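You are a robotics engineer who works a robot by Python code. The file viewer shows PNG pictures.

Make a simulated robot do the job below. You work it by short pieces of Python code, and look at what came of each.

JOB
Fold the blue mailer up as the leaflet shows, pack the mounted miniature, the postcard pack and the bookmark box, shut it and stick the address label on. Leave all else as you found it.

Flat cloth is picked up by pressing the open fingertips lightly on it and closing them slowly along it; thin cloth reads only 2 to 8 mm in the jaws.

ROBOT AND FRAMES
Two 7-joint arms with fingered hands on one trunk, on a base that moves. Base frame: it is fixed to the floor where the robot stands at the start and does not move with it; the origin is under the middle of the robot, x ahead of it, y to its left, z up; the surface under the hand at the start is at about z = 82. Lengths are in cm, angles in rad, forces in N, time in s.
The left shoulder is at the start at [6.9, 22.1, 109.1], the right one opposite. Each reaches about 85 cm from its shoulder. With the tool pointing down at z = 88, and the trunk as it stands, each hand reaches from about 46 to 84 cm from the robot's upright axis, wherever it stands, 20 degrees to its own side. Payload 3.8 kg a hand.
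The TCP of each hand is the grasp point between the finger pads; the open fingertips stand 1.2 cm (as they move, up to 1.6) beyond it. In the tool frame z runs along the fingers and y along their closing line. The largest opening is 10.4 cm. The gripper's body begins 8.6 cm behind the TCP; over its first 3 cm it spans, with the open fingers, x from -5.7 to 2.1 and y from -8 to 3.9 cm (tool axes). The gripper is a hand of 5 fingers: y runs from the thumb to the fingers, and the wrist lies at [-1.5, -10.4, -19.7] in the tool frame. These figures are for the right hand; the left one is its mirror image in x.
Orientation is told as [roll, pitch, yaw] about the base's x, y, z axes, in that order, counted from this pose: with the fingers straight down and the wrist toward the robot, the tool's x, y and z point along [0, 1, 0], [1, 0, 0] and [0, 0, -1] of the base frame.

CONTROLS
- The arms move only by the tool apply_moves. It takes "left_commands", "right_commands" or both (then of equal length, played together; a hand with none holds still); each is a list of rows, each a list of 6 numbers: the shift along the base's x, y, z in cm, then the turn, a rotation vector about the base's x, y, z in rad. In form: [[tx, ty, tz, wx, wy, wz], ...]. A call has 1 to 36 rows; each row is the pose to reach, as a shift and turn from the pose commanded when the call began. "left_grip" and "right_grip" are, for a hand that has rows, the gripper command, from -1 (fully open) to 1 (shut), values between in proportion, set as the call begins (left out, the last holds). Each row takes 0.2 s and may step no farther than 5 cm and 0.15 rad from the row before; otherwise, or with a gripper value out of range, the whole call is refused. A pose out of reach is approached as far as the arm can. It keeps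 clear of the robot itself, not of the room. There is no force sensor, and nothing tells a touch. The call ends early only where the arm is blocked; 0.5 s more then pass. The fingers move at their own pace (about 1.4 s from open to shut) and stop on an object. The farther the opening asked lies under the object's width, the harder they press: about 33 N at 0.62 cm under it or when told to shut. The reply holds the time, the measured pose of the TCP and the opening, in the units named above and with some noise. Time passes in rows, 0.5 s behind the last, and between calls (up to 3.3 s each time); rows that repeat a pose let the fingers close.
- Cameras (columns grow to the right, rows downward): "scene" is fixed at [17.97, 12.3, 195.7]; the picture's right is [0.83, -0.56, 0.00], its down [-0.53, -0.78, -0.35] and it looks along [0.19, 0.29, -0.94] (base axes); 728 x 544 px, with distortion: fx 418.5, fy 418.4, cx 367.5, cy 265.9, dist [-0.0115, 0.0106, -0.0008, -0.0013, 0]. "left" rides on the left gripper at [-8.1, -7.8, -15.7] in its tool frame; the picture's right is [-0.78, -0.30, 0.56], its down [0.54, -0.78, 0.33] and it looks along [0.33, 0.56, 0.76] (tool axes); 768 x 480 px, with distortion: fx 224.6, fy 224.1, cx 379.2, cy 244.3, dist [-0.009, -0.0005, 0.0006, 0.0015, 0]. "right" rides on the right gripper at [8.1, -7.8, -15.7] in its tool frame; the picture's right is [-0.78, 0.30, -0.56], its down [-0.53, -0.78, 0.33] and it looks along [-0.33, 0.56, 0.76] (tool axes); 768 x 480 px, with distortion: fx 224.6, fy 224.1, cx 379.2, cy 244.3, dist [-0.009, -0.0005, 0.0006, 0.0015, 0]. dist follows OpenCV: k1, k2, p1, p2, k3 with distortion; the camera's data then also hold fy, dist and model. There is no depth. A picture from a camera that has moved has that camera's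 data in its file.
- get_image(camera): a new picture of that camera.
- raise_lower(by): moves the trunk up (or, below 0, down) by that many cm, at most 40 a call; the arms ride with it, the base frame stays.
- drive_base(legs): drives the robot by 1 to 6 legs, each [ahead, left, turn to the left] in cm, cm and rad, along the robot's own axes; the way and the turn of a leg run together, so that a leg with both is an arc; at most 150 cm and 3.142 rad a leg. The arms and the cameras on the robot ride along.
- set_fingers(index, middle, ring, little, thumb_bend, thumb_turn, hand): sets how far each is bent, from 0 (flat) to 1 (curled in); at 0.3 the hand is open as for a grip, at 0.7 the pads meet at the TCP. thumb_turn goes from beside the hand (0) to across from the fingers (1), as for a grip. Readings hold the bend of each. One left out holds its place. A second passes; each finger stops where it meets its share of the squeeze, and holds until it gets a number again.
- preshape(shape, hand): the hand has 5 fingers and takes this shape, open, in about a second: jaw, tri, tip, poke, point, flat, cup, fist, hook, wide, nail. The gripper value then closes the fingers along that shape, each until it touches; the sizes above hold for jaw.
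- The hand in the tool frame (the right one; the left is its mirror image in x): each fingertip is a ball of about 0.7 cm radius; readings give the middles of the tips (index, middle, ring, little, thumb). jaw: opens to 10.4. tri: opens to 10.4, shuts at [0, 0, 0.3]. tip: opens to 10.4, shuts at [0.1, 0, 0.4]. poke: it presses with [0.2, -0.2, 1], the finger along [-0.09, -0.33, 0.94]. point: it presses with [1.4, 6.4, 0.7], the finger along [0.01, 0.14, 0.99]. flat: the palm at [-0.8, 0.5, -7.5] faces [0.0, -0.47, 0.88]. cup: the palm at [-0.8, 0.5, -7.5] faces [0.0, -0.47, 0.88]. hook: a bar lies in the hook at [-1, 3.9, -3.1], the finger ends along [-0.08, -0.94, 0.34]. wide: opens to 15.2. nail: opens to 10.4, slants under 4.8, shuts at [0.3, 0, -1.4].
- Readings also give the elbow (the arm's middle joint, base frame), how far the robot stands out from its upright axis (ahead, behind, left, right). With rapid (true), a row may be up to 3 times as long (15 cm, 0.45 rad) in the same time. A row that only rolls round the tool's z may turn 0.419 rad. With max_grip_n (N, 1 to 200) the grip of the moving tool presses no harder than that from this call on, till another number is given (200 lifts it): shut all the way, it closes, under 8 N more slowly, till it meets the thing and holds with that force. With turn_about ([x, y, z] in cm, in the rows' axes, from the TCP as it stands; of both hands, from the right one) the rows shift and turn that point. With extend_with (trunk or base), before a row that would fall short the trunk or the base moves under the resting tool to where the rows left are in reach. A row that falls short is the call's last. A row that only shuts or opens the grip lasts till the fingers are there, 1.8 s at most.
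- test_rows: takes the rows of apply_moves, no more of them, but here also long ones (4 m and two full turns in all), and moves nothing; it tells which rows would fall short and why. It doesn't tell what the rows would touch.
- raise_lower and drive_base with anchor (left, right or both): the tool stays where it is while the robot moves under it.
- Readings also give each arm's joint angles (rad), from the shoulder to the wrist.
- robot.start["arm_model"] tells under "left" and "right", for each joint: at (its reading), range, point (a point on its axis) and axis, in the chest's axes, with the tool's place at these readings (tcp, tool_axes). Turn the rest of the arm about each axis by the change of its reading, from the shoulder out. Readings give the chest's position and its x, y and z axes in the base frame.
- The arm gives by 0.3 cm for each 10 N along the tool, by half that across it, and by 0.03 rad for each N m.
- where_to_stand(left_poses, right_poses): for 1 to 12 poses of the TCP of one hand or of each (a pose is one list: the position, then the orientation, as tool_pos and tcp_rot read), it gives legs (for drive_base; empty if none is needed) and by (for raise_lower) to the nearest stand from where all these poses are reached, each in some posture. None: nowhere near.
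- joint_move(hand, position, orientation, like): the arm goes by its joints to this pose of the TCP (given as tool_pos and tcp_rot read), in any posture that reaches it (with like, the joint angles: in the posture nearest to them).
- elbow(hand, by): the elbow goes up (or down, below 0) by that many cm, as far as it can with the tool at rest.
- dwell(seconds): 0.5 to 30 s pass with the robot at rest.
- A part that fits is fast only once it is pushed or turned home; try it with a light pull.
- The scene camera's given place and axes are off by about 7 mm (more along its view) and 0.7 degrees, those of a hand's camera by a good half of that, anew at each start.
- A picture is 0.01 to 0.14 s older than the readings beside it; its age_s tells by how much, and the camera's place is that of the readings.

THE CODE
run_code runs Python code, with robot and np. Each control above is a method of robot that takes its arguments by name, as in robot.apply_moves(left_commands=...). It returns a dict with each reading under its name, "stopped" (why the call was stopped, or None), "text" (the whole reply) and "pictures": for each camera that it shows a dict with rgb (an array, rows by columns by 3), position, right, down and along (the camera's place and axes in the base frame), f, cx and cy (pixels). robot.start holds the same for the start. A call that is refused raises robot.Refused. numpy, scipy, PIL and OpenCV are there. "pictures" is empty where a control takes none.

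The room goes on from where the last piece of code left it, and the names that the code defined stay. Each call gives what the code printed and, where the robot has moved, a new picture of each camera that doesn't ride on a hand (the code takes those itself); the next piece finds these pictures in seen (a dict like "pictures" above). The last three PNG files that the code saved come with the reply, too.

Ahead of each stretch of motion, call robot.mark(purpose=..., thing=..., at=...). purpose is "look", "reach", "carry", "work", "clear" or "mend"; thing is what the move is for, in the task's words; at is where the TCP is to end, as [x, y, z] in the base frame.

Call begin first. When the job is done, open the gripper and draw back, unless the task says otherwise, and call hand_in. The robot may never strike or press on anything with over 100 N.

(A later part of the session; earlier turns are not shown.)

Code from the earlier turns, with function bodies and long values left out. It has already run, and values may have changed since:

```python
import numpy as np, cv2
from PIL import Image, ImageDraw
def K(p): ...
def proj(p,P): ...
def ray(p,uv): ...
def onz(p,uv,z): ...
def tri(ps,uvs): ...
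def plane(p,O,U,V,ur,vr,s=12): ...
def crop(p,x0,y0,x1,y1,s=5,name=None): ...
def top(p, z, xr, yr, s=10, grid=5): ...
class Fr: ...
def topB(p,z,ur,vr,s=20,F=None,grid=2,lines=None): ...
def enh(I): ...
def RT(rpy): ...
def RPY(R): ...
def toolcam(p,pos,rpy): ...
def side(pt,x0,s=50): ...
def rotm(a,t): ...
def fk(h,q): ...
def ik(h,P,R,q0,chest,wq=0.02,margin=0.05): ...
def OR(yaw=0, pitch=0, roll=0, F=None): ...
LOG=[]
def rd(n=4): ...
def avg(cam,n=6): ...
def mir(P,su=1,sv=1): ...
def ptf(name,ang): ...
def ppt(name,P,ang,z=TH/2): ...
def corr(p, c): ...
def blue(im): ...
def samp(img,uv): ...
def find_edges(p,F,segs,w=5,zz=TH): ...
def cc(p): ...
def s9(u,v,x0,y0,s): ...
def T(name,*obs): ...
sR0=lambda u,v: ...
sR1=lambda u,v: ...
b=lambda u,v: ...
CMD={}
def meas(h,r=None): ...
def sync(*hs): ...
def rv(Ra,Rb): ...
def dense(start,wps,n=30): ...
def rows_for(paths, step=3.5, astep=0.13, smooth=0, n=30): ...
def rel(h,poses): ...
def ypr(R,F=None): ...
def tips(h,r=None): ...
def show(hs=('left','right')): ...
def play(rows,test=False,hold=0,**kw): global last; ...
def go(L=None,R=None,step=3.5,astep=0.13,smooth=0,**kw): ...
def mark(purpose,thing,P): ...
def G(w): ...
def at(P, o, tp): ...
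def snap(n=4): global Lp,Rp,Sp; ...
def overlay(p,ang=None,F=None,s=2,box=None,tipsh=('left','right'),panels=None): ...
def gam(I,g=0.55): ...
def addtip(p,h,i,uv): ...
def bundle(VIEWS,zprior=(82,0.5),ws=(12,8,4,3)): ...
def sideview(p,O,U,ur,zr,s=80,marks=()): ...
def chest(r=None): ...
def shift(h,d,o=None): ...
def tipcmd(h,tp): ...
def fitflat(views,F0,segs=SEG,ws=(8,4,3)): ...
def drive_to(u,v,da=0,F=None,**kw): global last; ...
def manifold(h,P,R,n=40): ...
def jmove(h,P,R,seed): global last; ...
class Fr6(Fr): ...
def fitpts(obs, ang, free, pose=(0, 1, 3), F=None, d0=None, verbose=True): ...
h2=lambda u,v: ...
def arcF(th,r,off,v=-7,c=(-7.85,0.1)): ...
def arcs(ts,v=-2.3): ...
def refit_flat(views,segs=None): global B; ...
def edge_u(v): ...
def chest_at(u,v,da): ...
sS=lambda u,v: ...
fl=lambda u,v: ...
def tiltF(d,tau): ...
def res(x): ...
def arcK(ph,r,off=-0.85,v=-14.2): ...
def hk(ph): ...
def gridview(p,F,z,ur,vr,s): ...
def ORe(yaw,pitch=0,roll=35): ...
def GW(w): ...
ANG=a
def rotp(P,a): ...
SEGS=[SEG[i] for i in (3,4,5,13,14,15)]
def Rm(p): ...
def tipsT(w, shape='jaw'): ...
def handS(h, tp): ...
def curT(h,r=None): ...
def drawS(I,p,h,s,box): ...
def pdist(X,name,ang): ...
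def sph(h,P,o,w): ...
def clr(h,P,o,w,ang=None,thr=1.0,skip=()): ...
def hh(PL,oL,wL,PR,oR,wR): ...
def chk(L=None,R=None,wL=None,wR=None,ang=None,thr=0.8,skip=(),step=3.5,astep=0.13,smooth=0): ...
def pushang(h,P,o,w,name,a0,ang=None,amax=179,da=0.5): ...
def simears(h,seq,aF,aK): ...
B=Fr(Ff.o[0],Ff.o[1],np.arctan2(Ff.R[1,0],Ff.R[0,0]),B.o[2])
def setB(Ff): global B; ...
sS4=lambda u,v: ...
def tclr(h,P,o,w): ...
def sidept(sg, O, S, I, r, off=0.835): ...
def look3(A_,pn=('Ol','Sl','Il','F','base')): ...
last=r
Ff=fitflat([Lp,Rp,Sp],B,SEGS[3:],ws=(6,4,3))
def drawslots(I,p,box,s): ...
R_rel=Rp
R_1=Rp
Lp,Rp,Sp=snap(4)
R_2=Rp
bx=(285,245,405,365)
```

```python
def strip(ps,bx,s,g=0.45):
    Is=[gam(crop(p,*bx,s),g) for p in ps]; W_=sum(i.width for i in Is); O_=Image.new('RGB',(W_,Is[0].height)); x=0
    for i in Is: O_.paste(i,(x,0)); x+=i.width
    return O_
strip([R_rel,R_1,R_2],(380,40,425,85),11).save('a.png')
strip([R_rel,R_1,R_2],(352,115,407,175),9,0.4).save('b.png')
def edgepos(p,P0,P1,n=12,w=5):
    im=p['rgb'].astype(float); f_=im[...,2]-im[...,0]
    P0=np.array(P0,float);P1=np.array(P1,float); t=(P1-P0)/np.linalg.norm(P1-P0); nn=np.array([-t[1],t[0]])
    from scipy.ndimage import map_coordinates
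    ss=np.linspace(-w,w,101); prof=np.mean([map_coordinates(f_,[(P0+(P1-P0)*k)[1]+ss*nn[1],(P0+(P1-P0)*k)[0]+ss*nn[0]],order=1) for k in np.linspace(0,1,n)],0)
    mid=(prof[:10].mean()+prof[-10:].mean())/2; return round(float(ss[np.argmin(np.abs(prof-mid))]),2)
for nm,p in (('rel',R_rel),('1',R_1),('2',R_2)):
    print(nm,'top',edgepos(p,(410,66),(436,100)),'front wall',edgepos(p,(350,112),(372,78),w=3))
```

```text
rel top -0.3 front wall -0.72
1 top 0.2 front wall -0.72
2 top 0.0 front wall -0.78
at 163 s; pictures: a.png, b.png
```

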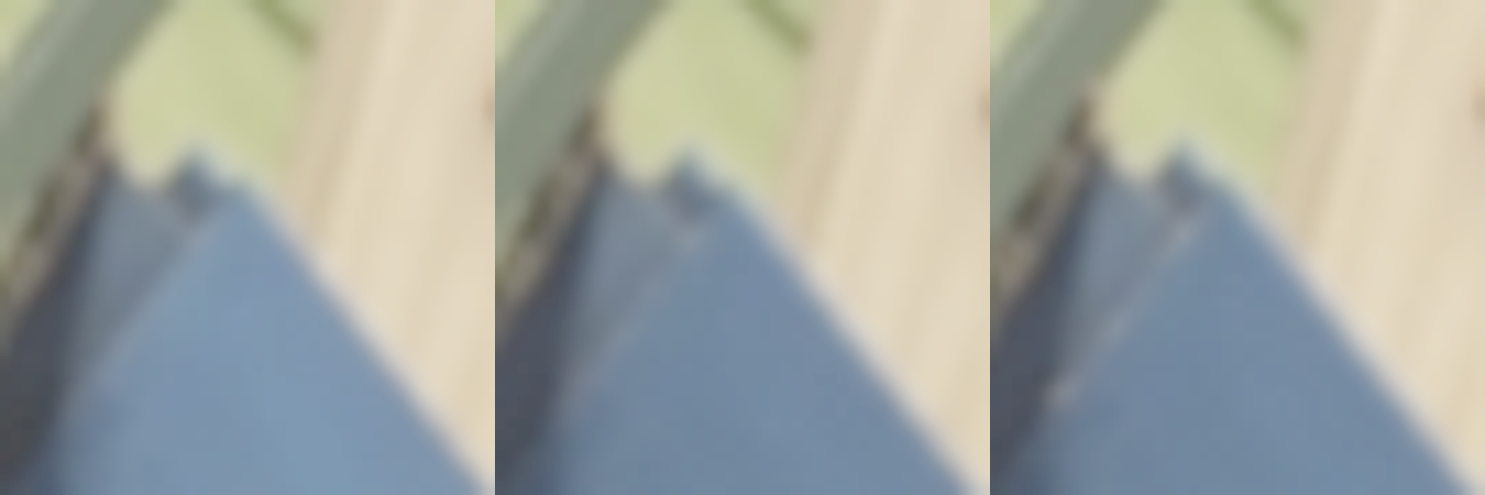

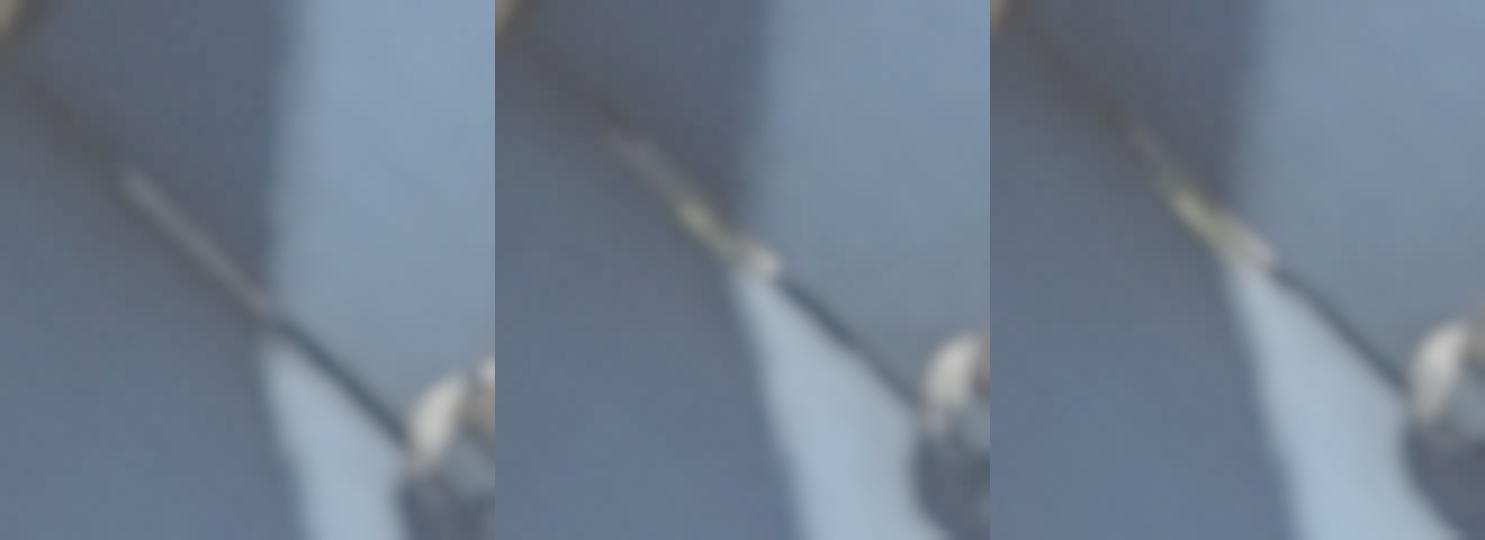

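```python
mark('work','blue mailer',(0.55,12.55,1.9))
r=go([((0.55,12.55,1.9),OR(-90,0,0))],None,step=0.45,left_grip=1,max_grip_n=15,hold=5)
show()
Lp,Rp,Sp=snap(4); R_3=Rp
strip([R_1,R_2,R_3],(352,115,407,175),9,0.4).save('b.png')
TP=np.array([[0.2,-0.2,0.3],[-1.1,-0.3,-3.2],[-2.8,-0.3,-3.5],[-4.3,0,-4.3],[-0.5,-2,-2.2]])
# as it will be after the box has been slid 5 cm: test in the present frame, shifted
for yw,pit in [(10,30),(20,30),(30,35),(20,40)]:
    P,o=at((-4.6,11.65,8.6),OR(yw,pit,0),TP[0])
    q,e,pts=ik('right',B.w(P+[5,0,0]),o,last['right_joint angles'],chest())
    print(yw,pit,hh(*shift('left',[0,0,0]),curT('left'),P,o,TP),clr('right',P,o,TP,thr=1),np.round(q,2),round(e,2),np.round(B.l(pts[3]),0),np.round(B.l(pts[5]),0))
q,e,pts=ik('left',CMD['left'][0]+B.R@[5,0,0],CMD['left'][1],last['left_joint angles'],chest()); print(np.round(q,2),e,np.round(B.l(pts[3]),0),np.round(B.l(pts[5]),0))
print([round(edge_u(v),1) for v in (-27,-12,0,12)])
```

```text
["left joints allow a turn about the tool's z of: [2.094, -3.142]"]
left: tcp [ 0.67 12.87  1.61] ypr [-89.9   0.2  -0.1] dev [ 0.12  0.32 -0.29] [-0.004  0.001  0.002] w 1.86 idx [ 0.09 10.9   1.28] mid [ 1.75 10.75  1.37] thumb [ 0.71 12.85  1.65]
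   bend [0.61, 0.6, 0.59, 0.58, 0.75, 1.0] q [0.815, 0.599, -0.691, 1.438, 1.463, -1.497, -1.222] elbow [-30.  32.  19.]
right: tcp [ 1.86 -4.94  1.39] ypr [86.1  0.6 -6.2] dev [0.17 0.11 0.89] [ 0.011 -0.004  0.001] w 6.09 idx [ 1.42 -1.17  1.07] mid [ 3.22 -0.97  1.17] thumb [ 1.65 -8.85  1.06]
   bend [0.47, 0.45, 0.44, 0.44, 0.47, 1.0] q [1.101, 0.73, -1.299, 1.745, 1.333, -0.883, -0.497] elbow [-16. -44.  24.]
10 30 (np.float64(1.4), 'palm', 'idx') ['Fel:IDXtip 0.39', 'Ol:IDXtip 0.28', 'Sl:IDXtip 0.13', 'Il:IDXtip 0.14'] [ 0.66  0.01 -1.16  1.74 -0.55 -1.45  1.13] 0.0 [-23. -25.  12.] [-18.   7.  21.]
20 30 (np.float64(1.3), 'palm', 'mid') ['Fel:IDXtip 0.39', 'Ol:IDXtip 0.28', 'Sl:IDXtip 0.13', 'Il:IDXtip 0.14'] [ 0.7   0.13 -1.17  1.82 -0.4  -1.31  1.08] 0.0 [-22. -28.  13.] [-17.   4.  21.]
30 35 (np.float64(1.6), 'palm', 'mid') ['Fel:IDXtip 0.39', 'Ol:IDXtip 0.28', 'Sl:IDXtip 0.13', 'Il:IDXtip 0.14'] [ 0.58  0.2  -1.09  1.89 -0.41 -1.04  0.95] 0.0 [-24. -31.  11.] [-16.   0.  19.]
20 40 (np.float64(2.0), 'palm', 'idx') ['Fel:IDXtip 0.39', 'Ol:IDXtip 0.28', 'Sl:IDXtip 0.13', 'Il:IDXtip 0.14'] [ 0.49  0.1  -1.1   1.82 -0.72 -1.12  1.08] 0.0 [-27. -28.  10.] [-18.   3.  17.]
[ 1.07  0.54 -0.96  1.15  1.62 -1.4  -1.32] 0.0006533179780250124 [-25.  30.  23.] [ 7. 23. 22.]
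[1.4, 0.2, -0.8, -1.7]
at 165 s; pictures: scene, b.png
```

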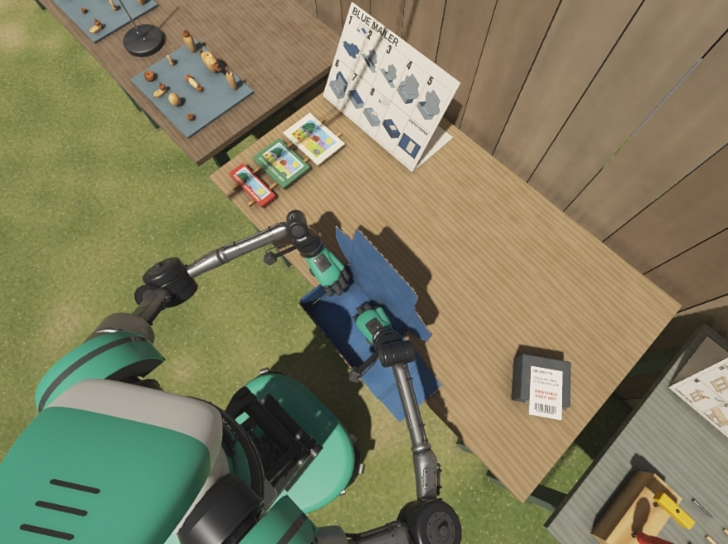

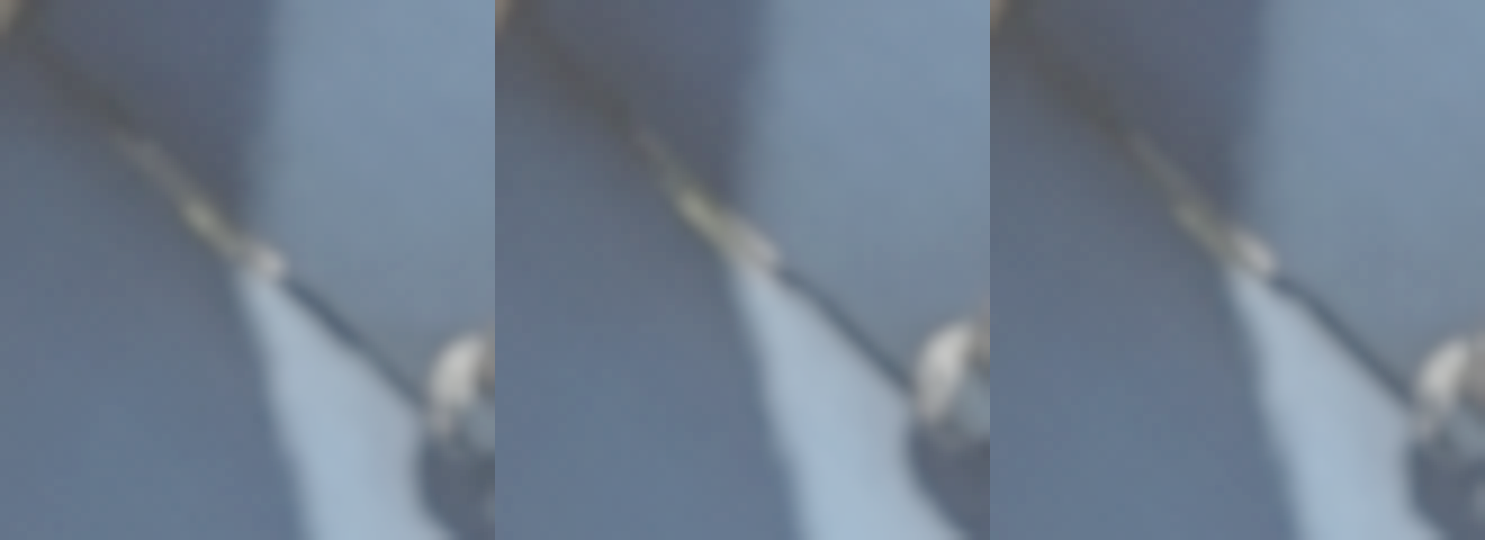

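```python
Lw=[((0.6,12.8,1.55),OR(-90,0,0)),((0.6,12.8,1.55),OR(-90,0,0)),((3,12.8,1.55),OR(-90,0,0)),((5.6,12.8,1.55),OR(-90,0,0))]
Rw=[((1.7,-4.9,3.5),OR(86,0,-6)),((0.8,-4,11),OR(76,6,-4)),((-0.5,0,13.5),OR(52,20,0)),((-0.8,4.5,13.5),OR(25,33,0))]
chk(Lw,Rw,wR=6,skip=('Il','Ol','Sl','Fel','Kel','base'),smooth=6)
mark('carry','blue mailer',Lw[-1][0])
r=go(Lw,Rw,step=3,smooth=6)
r=robot.preshape(shape='poke',hand='right'); last=r; LOG.append(r)
Bq=B; B=Fr(*B.w([5,0,0])[:2],B.a,B.o[2])
show(); print(last['right_fingertips'])
Lp,Rp,Sp=snap(4)
Ff=fitflat([Lp,Rp,Sp],B,SEGS[3:],ws=(8,4,3)); print(np.round(B.l(Ff.o),2),np.degrees(Ff.a-B.a))
overlay(Sp,ANG,F=Ff,s=4,box=(240,170,540,460)).save('a.png')
gam(overlay(Rp,ANG,F=Ff,s=2),0.7).save('b.png')
gam(overlay(Lp,ANG,F=Ff,s=2),0.7).save('c.png')
```

```text
0 L[ 0.6 12.8  1.6]  ['z:IDXtip 0.62']  R[ 1.6 -4.8  3.9]  []   
 1 L[ 0.6 12.8  1.6]  ['z:IDXtip 0.61']  R[ 1.3 -4.5  7.2]  []   
 2 L[ 0.7 12.8  1.6]  ['z:IDXtip 0.61']  R[ 0.8 -3.9 10.5]  []   
 3 L[ 1.2 12.8  1.6]  ['z:IDXtip 0.61']  R[ 0.5 -3.  11.6]  []   
 4 L[ 1.8 12.8  1.6]  ['z:IDXtip 0.61']  R[ 0.1 -2.  12.3]  []   
 5 L[ 2.5 12.8  1.6]  ['K:LITtip 0.55', 'L:lit 0.70', 'Dl:palm 0.76', 'z:IDXtip 0.61']  R[-0.2 -0.9 12.9]  []   
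 6 L[ 3.1 12.8  1.6]  ['K:LITtip -0.08', 'L:lit 0.06', 'Dl:palm 0.12', 'z:IDXtip 0.61']  R[-0.5  0.2 13.4]  []   
 7 L[ 3.7 12.8  1.6]  ['K:LITtip -0.70', 'L:lit -0.56', 'Dl:palm -0.49', 'z:IDXtip 0.61']  R[-0.6  1.2 13.5]  []   
 8 L[ 4.3 12.8  1.6]  ['K:lit -0.88', 'L:palm -1.11', 'Dl:palm -1.11', 'z:IDXtip 0.61']  R[-0.7  2.3 13.5]  []   
 9 L[ 5.  12.8  1.6]  ['K:RINGtip -0.60', 'L:palm -1.53', 'Dl:palm -1.71', 'z:IDXtip 0.61']  R[-0.7  3.4 13.5]  []   
10 L[ 5.6 12.8  1.6]  ['K:ring -0.95', 'L:palm -0.91', 'Dl:palm -1.70', 'z:IDXtip 0.61']  R[-0.8  4.5 13.5]  []   
left [ 1.09  0.55 -1.01  1.14  1.66 -1.38 -1.33]
right [ 0.65  0.39 -1.08  2.17 -0.29 -1.28  0.97]
["left joints allow a turn about the tool's z of: [0.873, -1.92]", "right joints allow a turn about the tool's z of: [1.396, -4.712]"]
left: tcp [ 0.6  12.85  1.71] ypr [-90.2   0.4   0. ] dev [0.   0.05 0.16] [-0.007  0.    -0.003] w 1.33 idx [ 0.03 10.94  1.33] mid [ 1.6  10.81  1.55] thumb [ 0.58 12.83  1.64]
   bend [0.61, 0.61, 0.6, 0.61, 0.73, 1.0] q [0.963, 0.459, -0.719, 1.143, 1.44, -1.524, -1.337] elbow [-30.  28.  20.]
right: tcp [-5.74  4.39 13.55] ypr [25.1 32.8 -0.1] dev [ 0.06 -0.11  0.05] [-0.003  0.002  0.001] w 0.0 idx [-5.02  4.74 13.48] mid [-7.81  2.39 17.23] thumb [-7.98  4.43 16.88]
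   bend [0.68, 0.92, 0.92, 0.92, 1.0, 0.96] q [0.815, 0.449, -1.215, 2.173, -0.225, -1.332, 1.112] elbow [-24. -37.  16.]
[[0.02, 0.63, 0.49], [-0.94, -0.3, -4.57], [-2.54, -0.7, -5.15], [-3.89, -0.9, -5.61], [0.98, 0.11, -3.89]]
[1, 6, 19] 0.5917096009441178
[-0.55  0.03  0.  ] -1.058217072975218
at 170 s; pictures: scene, a.png, b.png, c.png
```

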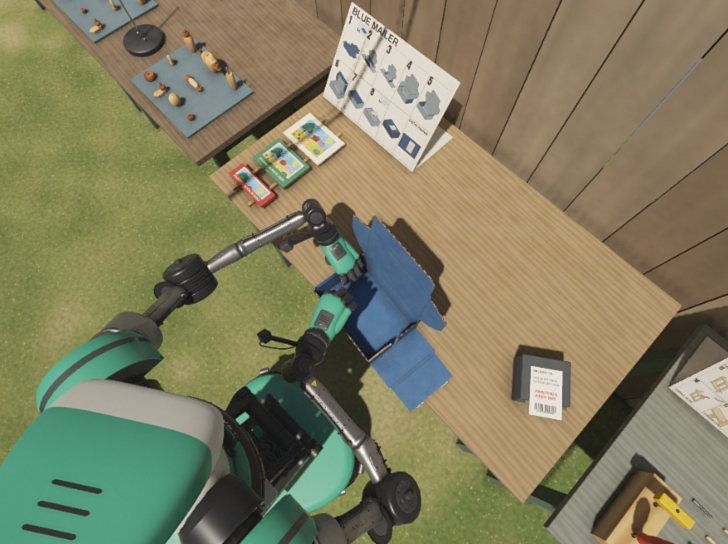

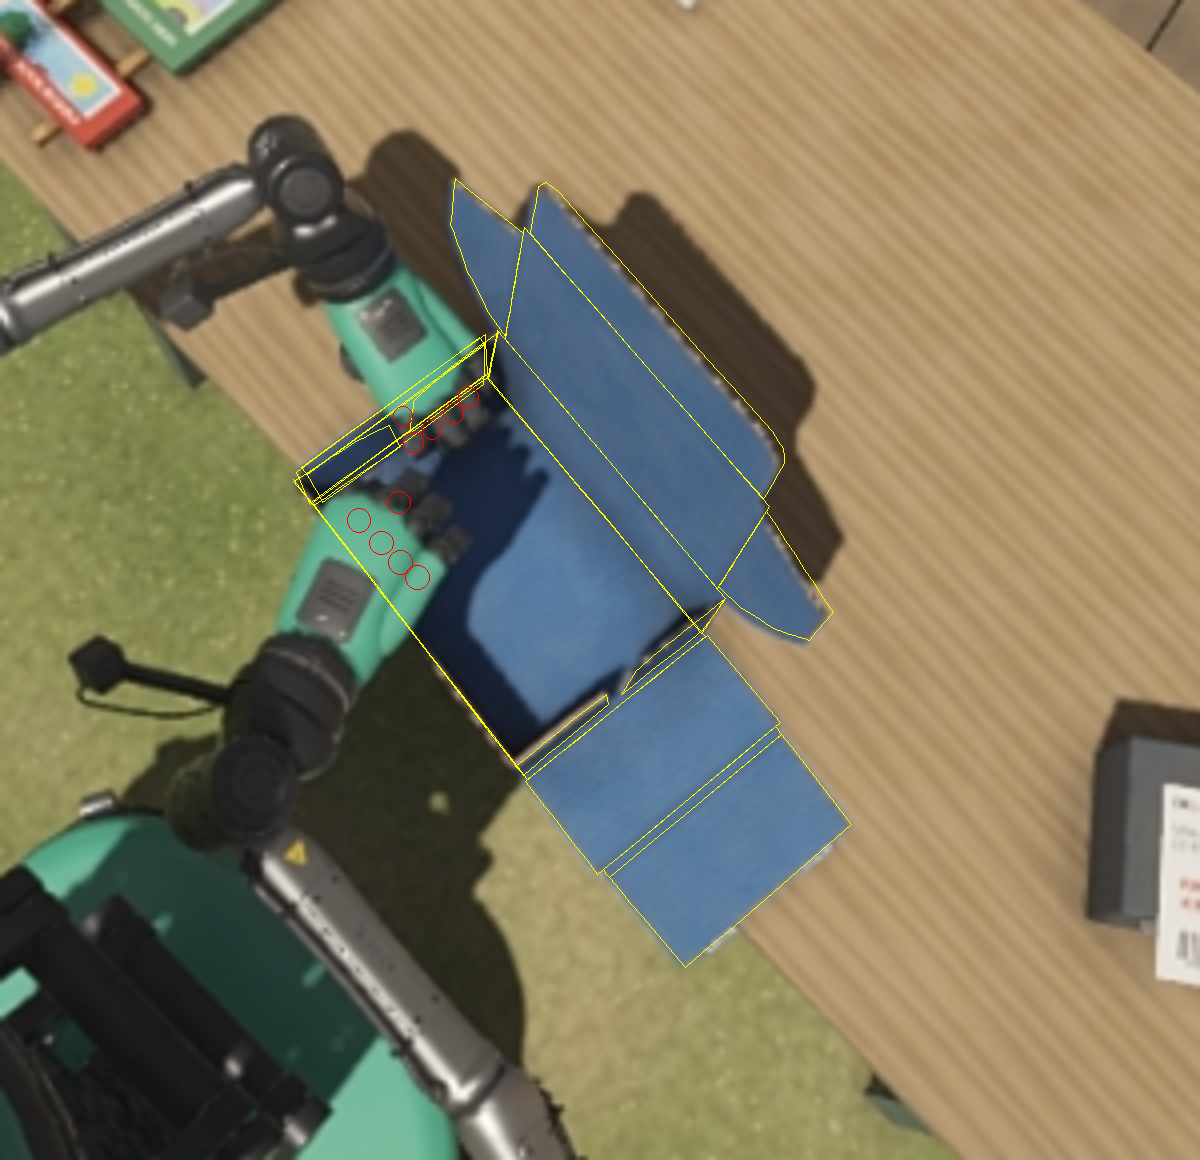

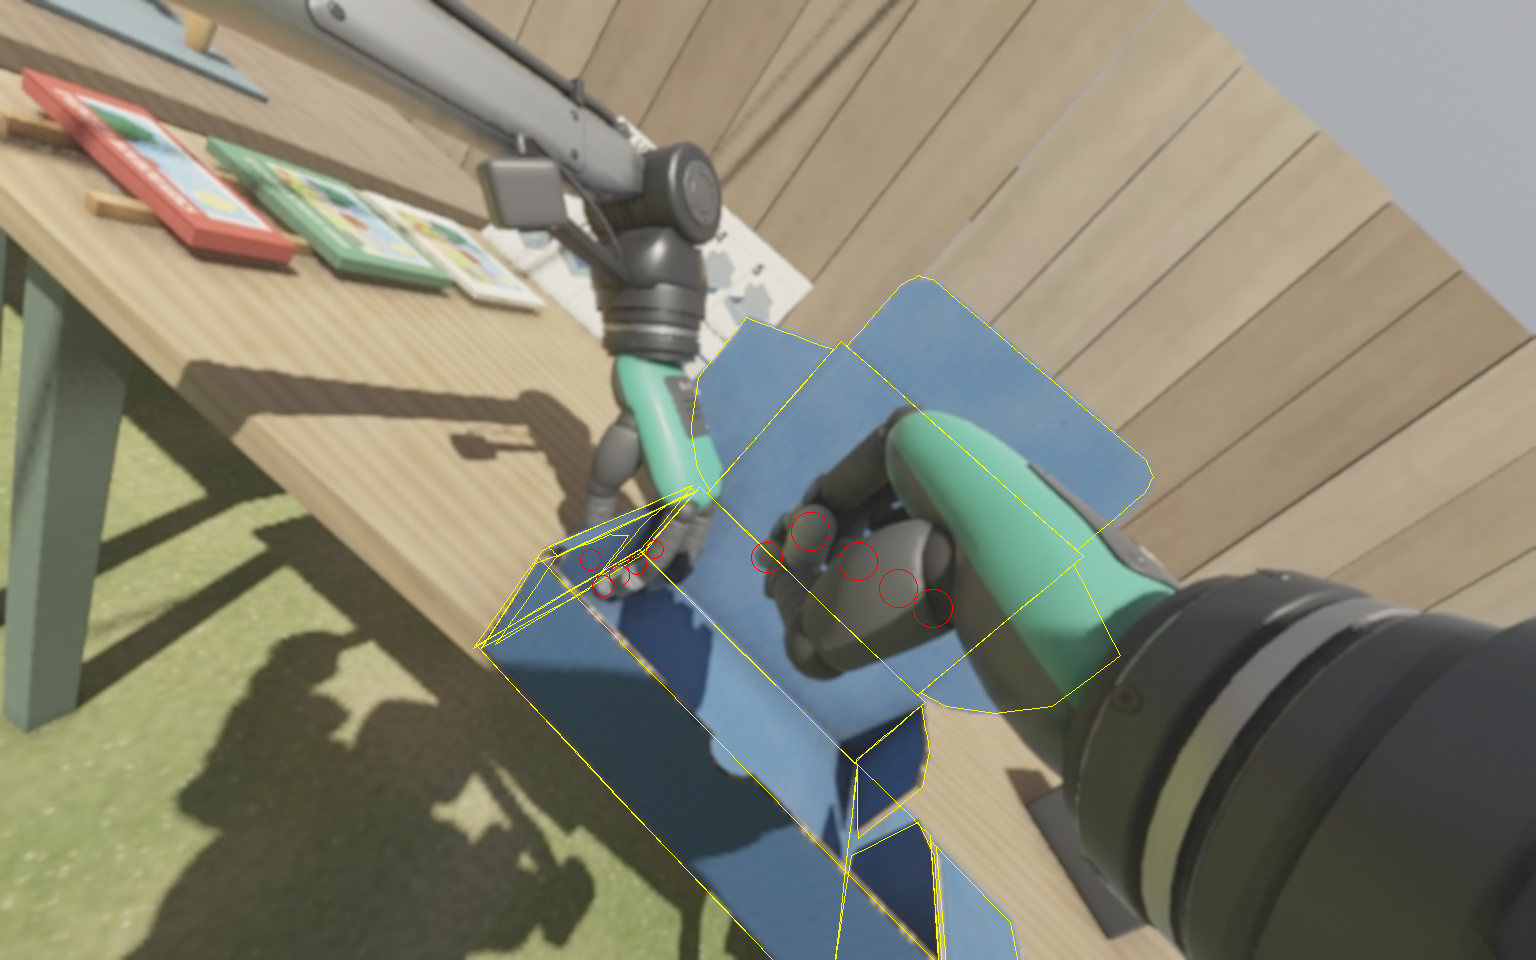

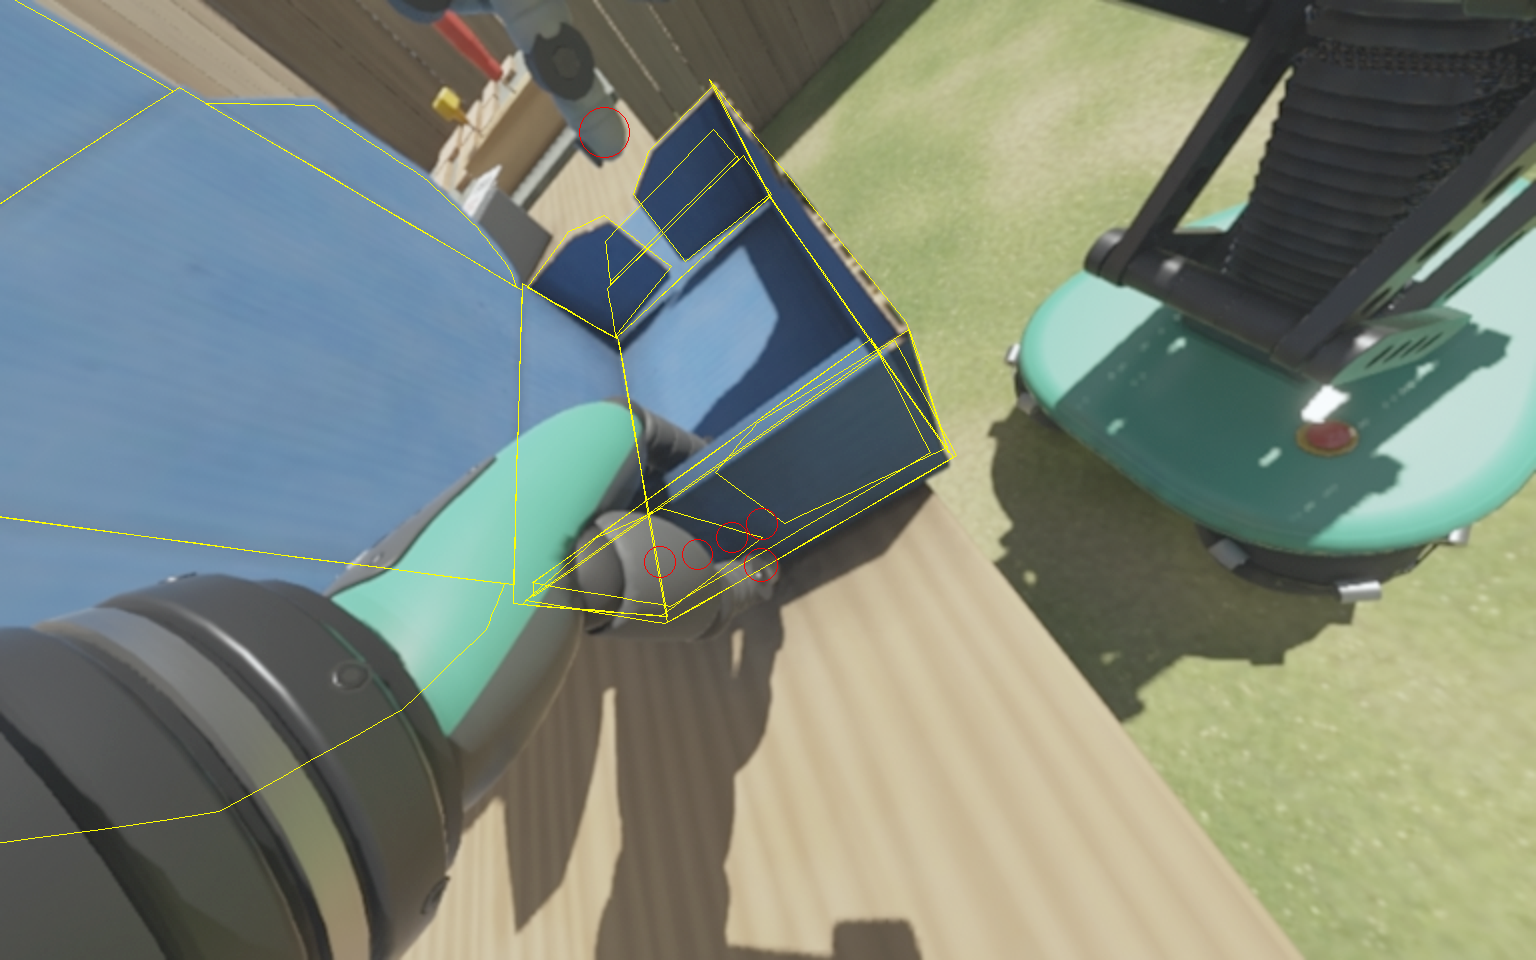

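```python
setB(Ff); print([round(edge_u(v),1) for v in (-27,-12,0,12)])
oP=OR(20,33,0); tpk=np.array([0.1,0.2,0.4])
Rw=[at((-4.8,10.5,12),oP,tpk),at((-4.6,11.65,9.8),oP,tpk)]
print(hh(*shift('left',[0,0,0]),curT('left'),*Rw[-1],curT('right')))
mark('reach','blue mailer',Rw[-1][0])
r=go(None,Rw,step=2.5,smooth=6)
show(); print(last['right_fingertips'])
Lp,Rp,Sp=snap(4)
bx=(330,130,490,290); gam(overlay(Lp,ANG,s=7,box=bx,panels=('Il','Sl','Ol')),0.6).save('a.png')
bx=(290,220,450,380); gam(overlay(Rp,ANG,s=7,box=bx,panels=('Il','Sl','Ol')),0.6).save('b.png')
```

```text
[-2.6, -4.1, -5.2, -6.4]
(np.float64(1.9), 'palm', 'idx')
["right joints allow a turn about the tool's z of: [0.873, -4.538]"]
left: tcp [ 1.12 12.98  1.65] ypr [-89.1   0.4   0. ] dev [0.21 0.19 0.1 ] [-0.007 -0.    -0.003] w 1.33 idx [ 0.6  11.08  1.34] mid [ 2.15 10.97  1.49] thumb [ 1.1  12.96  1.58]
   bend [0.61, 0.61, 0.6, 0.61, 0.73, 1.0] q [0.963, 0.459, -0.719, 1.14, 1.44, -1.524, -1.337] elbow [-30.  28.  20.]
right: tcp [-5.03 11.25 10.16] ypr [20.  32.8 -0.1] dev [-0.11 -0.17  0.13] [-0.003  0.003 -0.002] w 0.0 idx [-5.   11.66  9.88] mid [-7.45  9.41 13.89] thumb [-7.52 10.99 13.43]
   bend [0.71, 0.93, 0.95, 0.96, 1.0, 1.0] q [0.813, 0.161, -1.3, 1.861, -0.391, -1.401, 1.206] elbow [-23. -29.  14.]
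[[0.37, -0.01, 0.32], [-0.92, -0.42, -4.71], [-2.54, -0.69, -5.53], [-3.75, -0.83, -6.25], [0.59, -0.27, -4.07]]
at 172 s; pictures: scene, a.png, b.png
```

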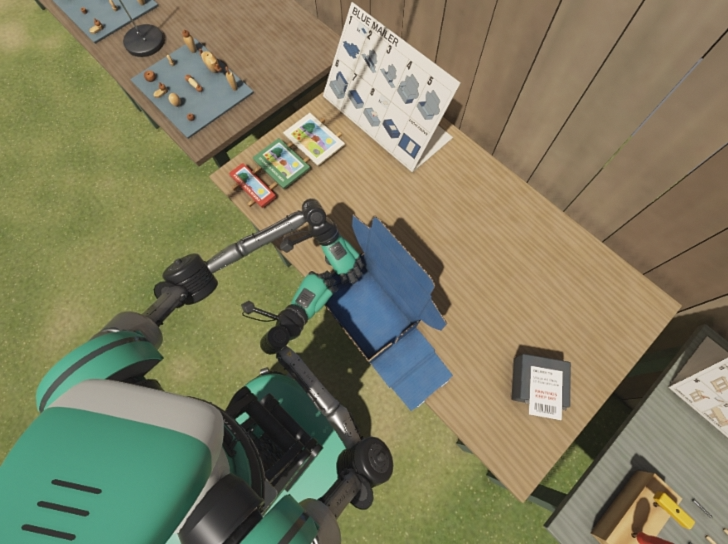

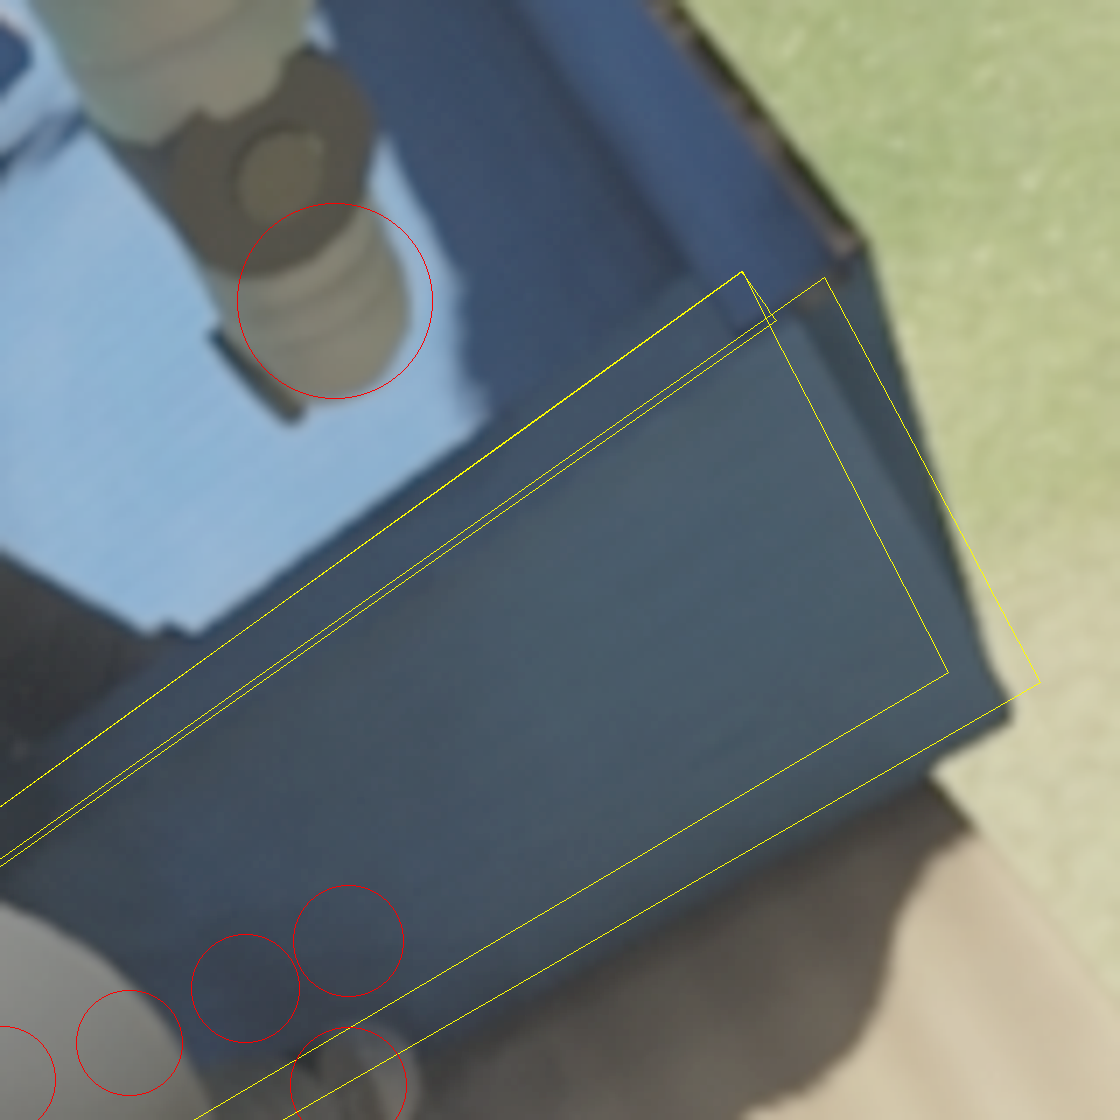

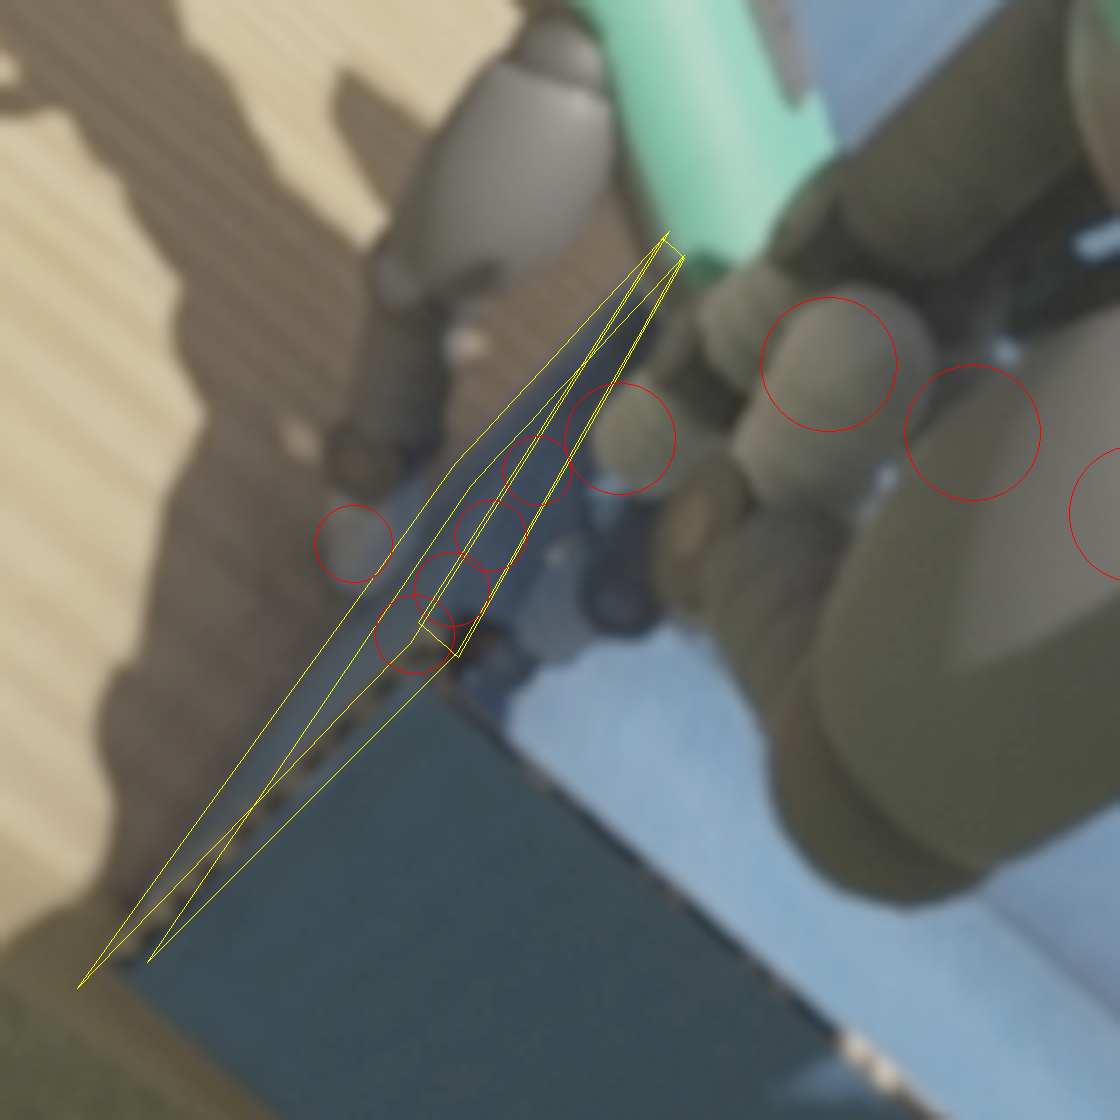

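```python
tpk=curT('right')[0]
mark('work','blue mailer',at((-4.6,11.95,7.6),oP,tpk)[0])
Ls=[]
for z in (8.6,8.0,7.5):
    r=go(None,[at((-4.6,11.95,z),oP,tpk)],step=0.45)
    p,R_=meas('right'); print(z,'tip',np.round(B.l(tips('right'))[0],2),'dev',np.round(B.R.T@(p-CMD['right'][0]),2),last['right_bend'][0],'L',np.round(B.l(tips('left'))[[0,1,4]],2).tolist(),last['left_grip_width'])
    Ls.append(avg('left',3))
    if B.l(tips('right'))[0][2]<8.0: break
Lp,Rp,Sp=snap(4)
strip(Ls,(370,150,450,230),6,0.55).save('a.png')
bx=(290,220,450,380); gam(overlay(Rp,ANG,s=7,box=bx,panels=('Il','Sl','Ol')),0.6).save('b.png')
```

```text
["right joints allow a turn about the tool's z of: [0.873, -4.538]"]
8.6 tip [-4.61 11.9   8.71] dev [-0.01 -0.05  0.12] 0.71 L [[0.61, 11.08, 1.35], [2.16, 10.97, 1.5], [1.11, 12.96, 1.59]] 1.33
["right joints allow a turn about the tool's z of: [0.873, -4.538]"]
8.0 tip [-4.57 11.71  8.41] dev [-0.21 -0.12  0.33] 0.7 L [[0.61, 11.08, 1.35], [2.16, 10.97, 1.5], [1.12, 13.01, 1.58]] 1.33
["right joints allow a turn about the tool's z of: [0.873, -4.538]"]
7.5 tip [-4.49 11.76  8.47] dev [-0.13 -0.08  0.89] 0.7 L [[0.58, 11.07, 1.34], [2.13, 10.95, 1.49], [1.09, 13.0, 1.57]] 1.32
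at 175 s; pictures: scene, a.png, b.png
```

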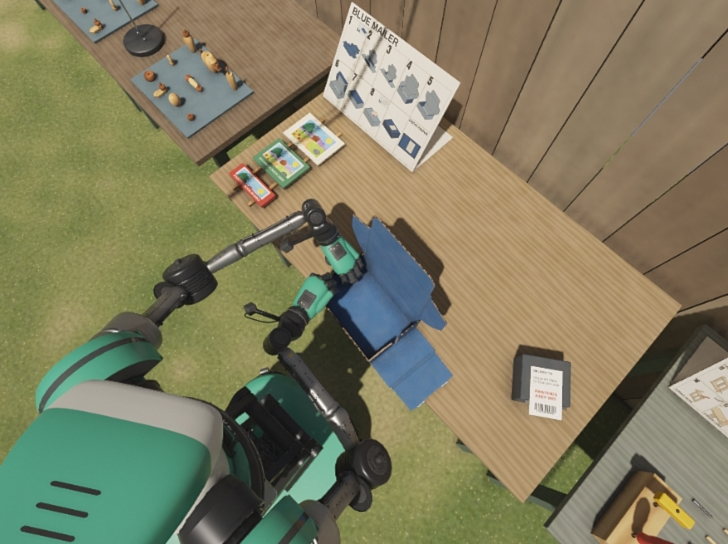

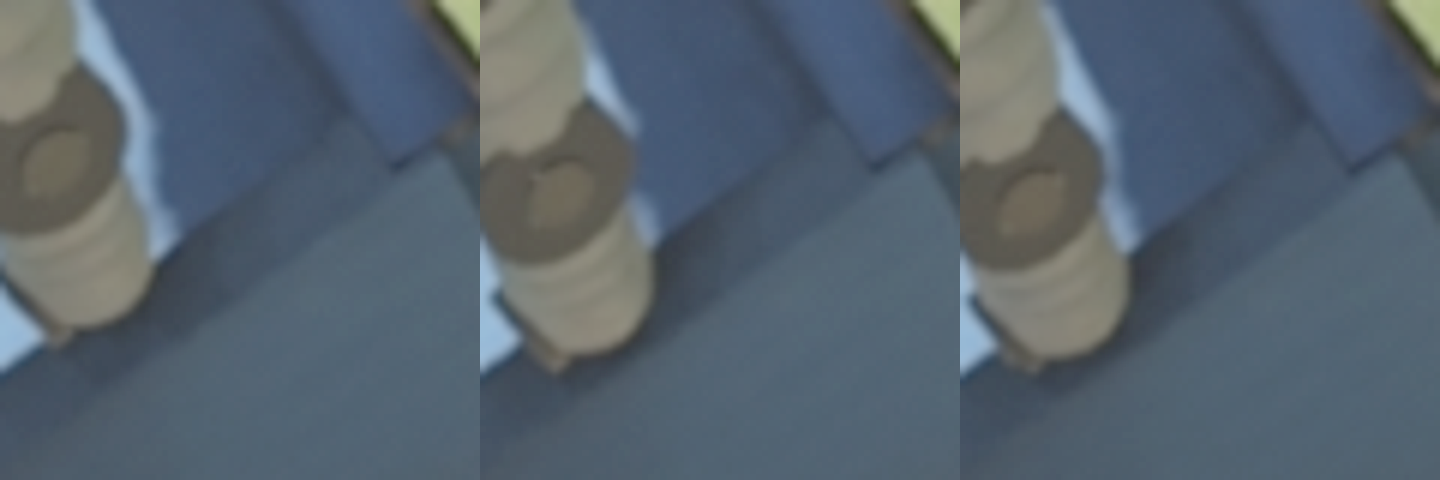

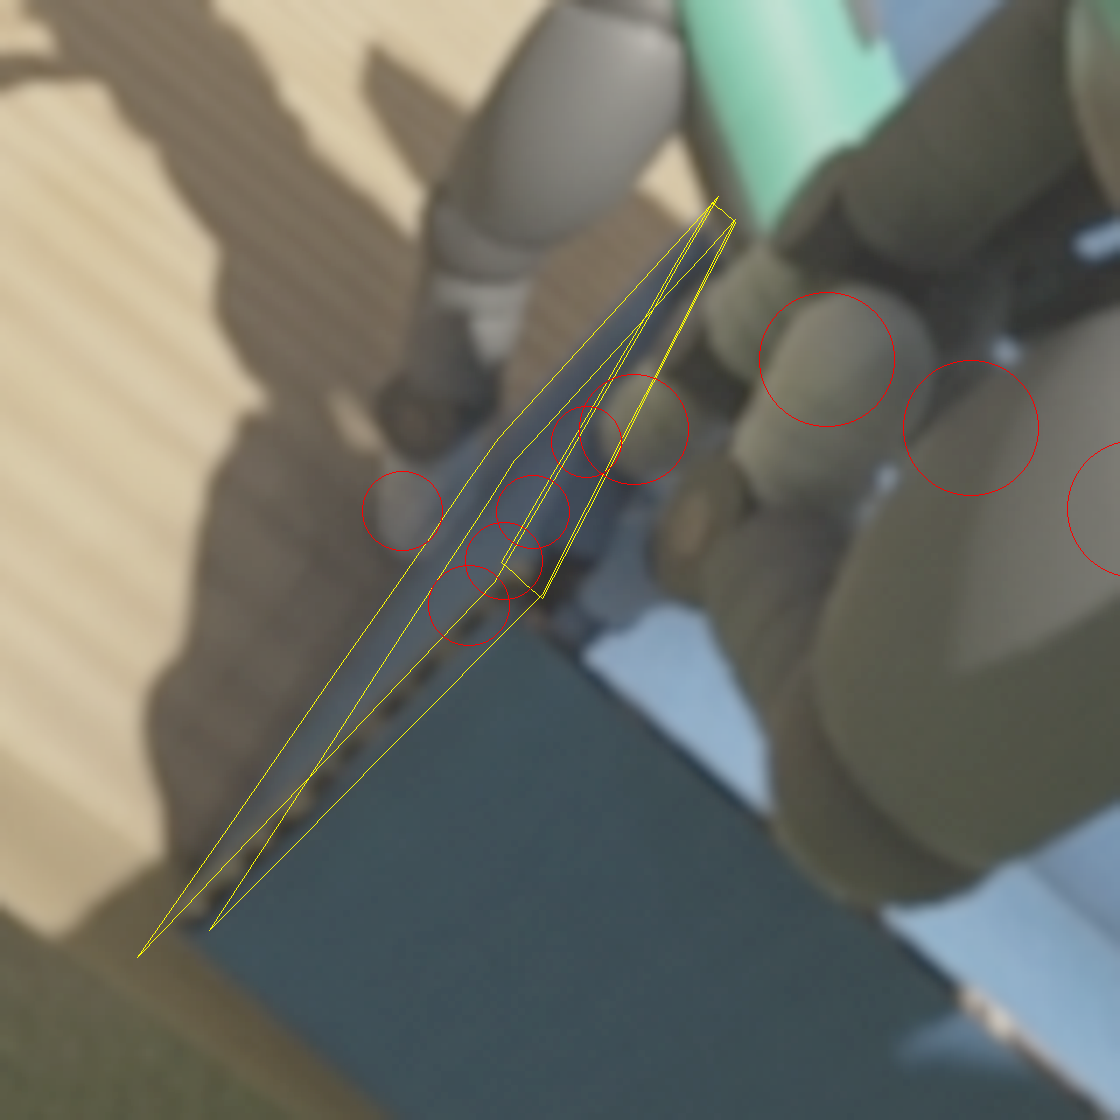

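```python
def prof(p,P0,P1,n=15,w=9,ch=None):
    from scipy.ndimage import map_coordinates
    im=p['rgb'].astype(float); f_=im[...,2] if ch is None else ch(im)
    P0=np.array(P0,float);P1=np.array(P1,float); t=(P1-P0)/np.linalg.norm(P1-P0); nn=np.array([-t[1],t[0]])
    ss=np.arange(-w,w+.01,0.25); return ss,np.mean([map_coordinates(f_,[(P0+(P1-P0)*k)[1]+ss*nn[1],(P0+(P1-P0)*k)[0]+ss*nn[0]],order=3) for k in np.linspace(0,1,n)],0)
mark('work','blue mailer',at((-4.6,11.65,7.3),oP,tpk)[0])
r=go(None,[at((-4.6,11.85,8.7),oP,tpk),at((-4.6,11.62,8.7),oP,tpk),at((-4.6,11.62,7.25),oP,tpk)],step=0.5)
p,R_=meas('right'); print('tip',np.round(B.l(tips('right'))[0],2),'dev',np.round(B.R.T@(p-CMD['right'][0]),2),last['right_bend'][0],'L',np.round(B.l(tips('left'))[[0,1,4]],2).tolist(),last['left_grip_width'])
Lp,Rp,Sp=snap(6); Ls.append(Lp)
strip([Ls[0],Ls[2],Ls[3]],(370,150,450,230),6,0.55).save('a.png')
for p in Ls:
    ss,y=prof(p,(412,186),(428,175),ch=lambda im:im[...,2]-im[...,1]); ss,y2=prof(p,(412,186),(428,175),ch=lambda im:im[...,1])
    print(np.round(y[::4]).astype(int),np.round(y2[::4]).astype(int))
bx=(290,220,450,380); gam(overlay(Rp,ANG,s=7,box=bx,panels=('Il','Sl','Ol')),0.6).save('b.png')
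```

```text
["right joints allow a turn about the tool's z of: [0.873, -4.538]"]
tip [-4.92 11.23  8.56] dev [-0.45 -0.22  1.21] 0.71 L [[0.54, 10.98, 1.5], [2.09, 10.87, 1.65], [1.06, 12.91, 1.73]] 1.29
[19 19 19 18 16 15 14 14 14 15 15 15 15 15 15 15 15 15 14] [35 34 34 33 33 33 34 35 36 37 37 38 38 38 38 37 37 38 42]
[19 19 18 18 16 14 13 13 13 13 14 14 14 15 15 15 14 14 14] [34 34 34 33 32 31 32 34 35 36 37 37 37 37 37 37 37 38 41]
[19 18 18 17 16 14 13 13 14 14 14 15 15 15 15 15 15 15 14] [34 33 33 33 32 31 31 33 34 35 36 36 37 37 37 36 36 37 39]
[18 18 18 18 18 17 16 15 14 14 14 15 15 15 15 15 15 15 15] [32 32 32 32 32 31 32 33 34 35 35 36 36 37 37 37 37 36 36]
at 176 s; pictures: scene, a.png, b.png
```

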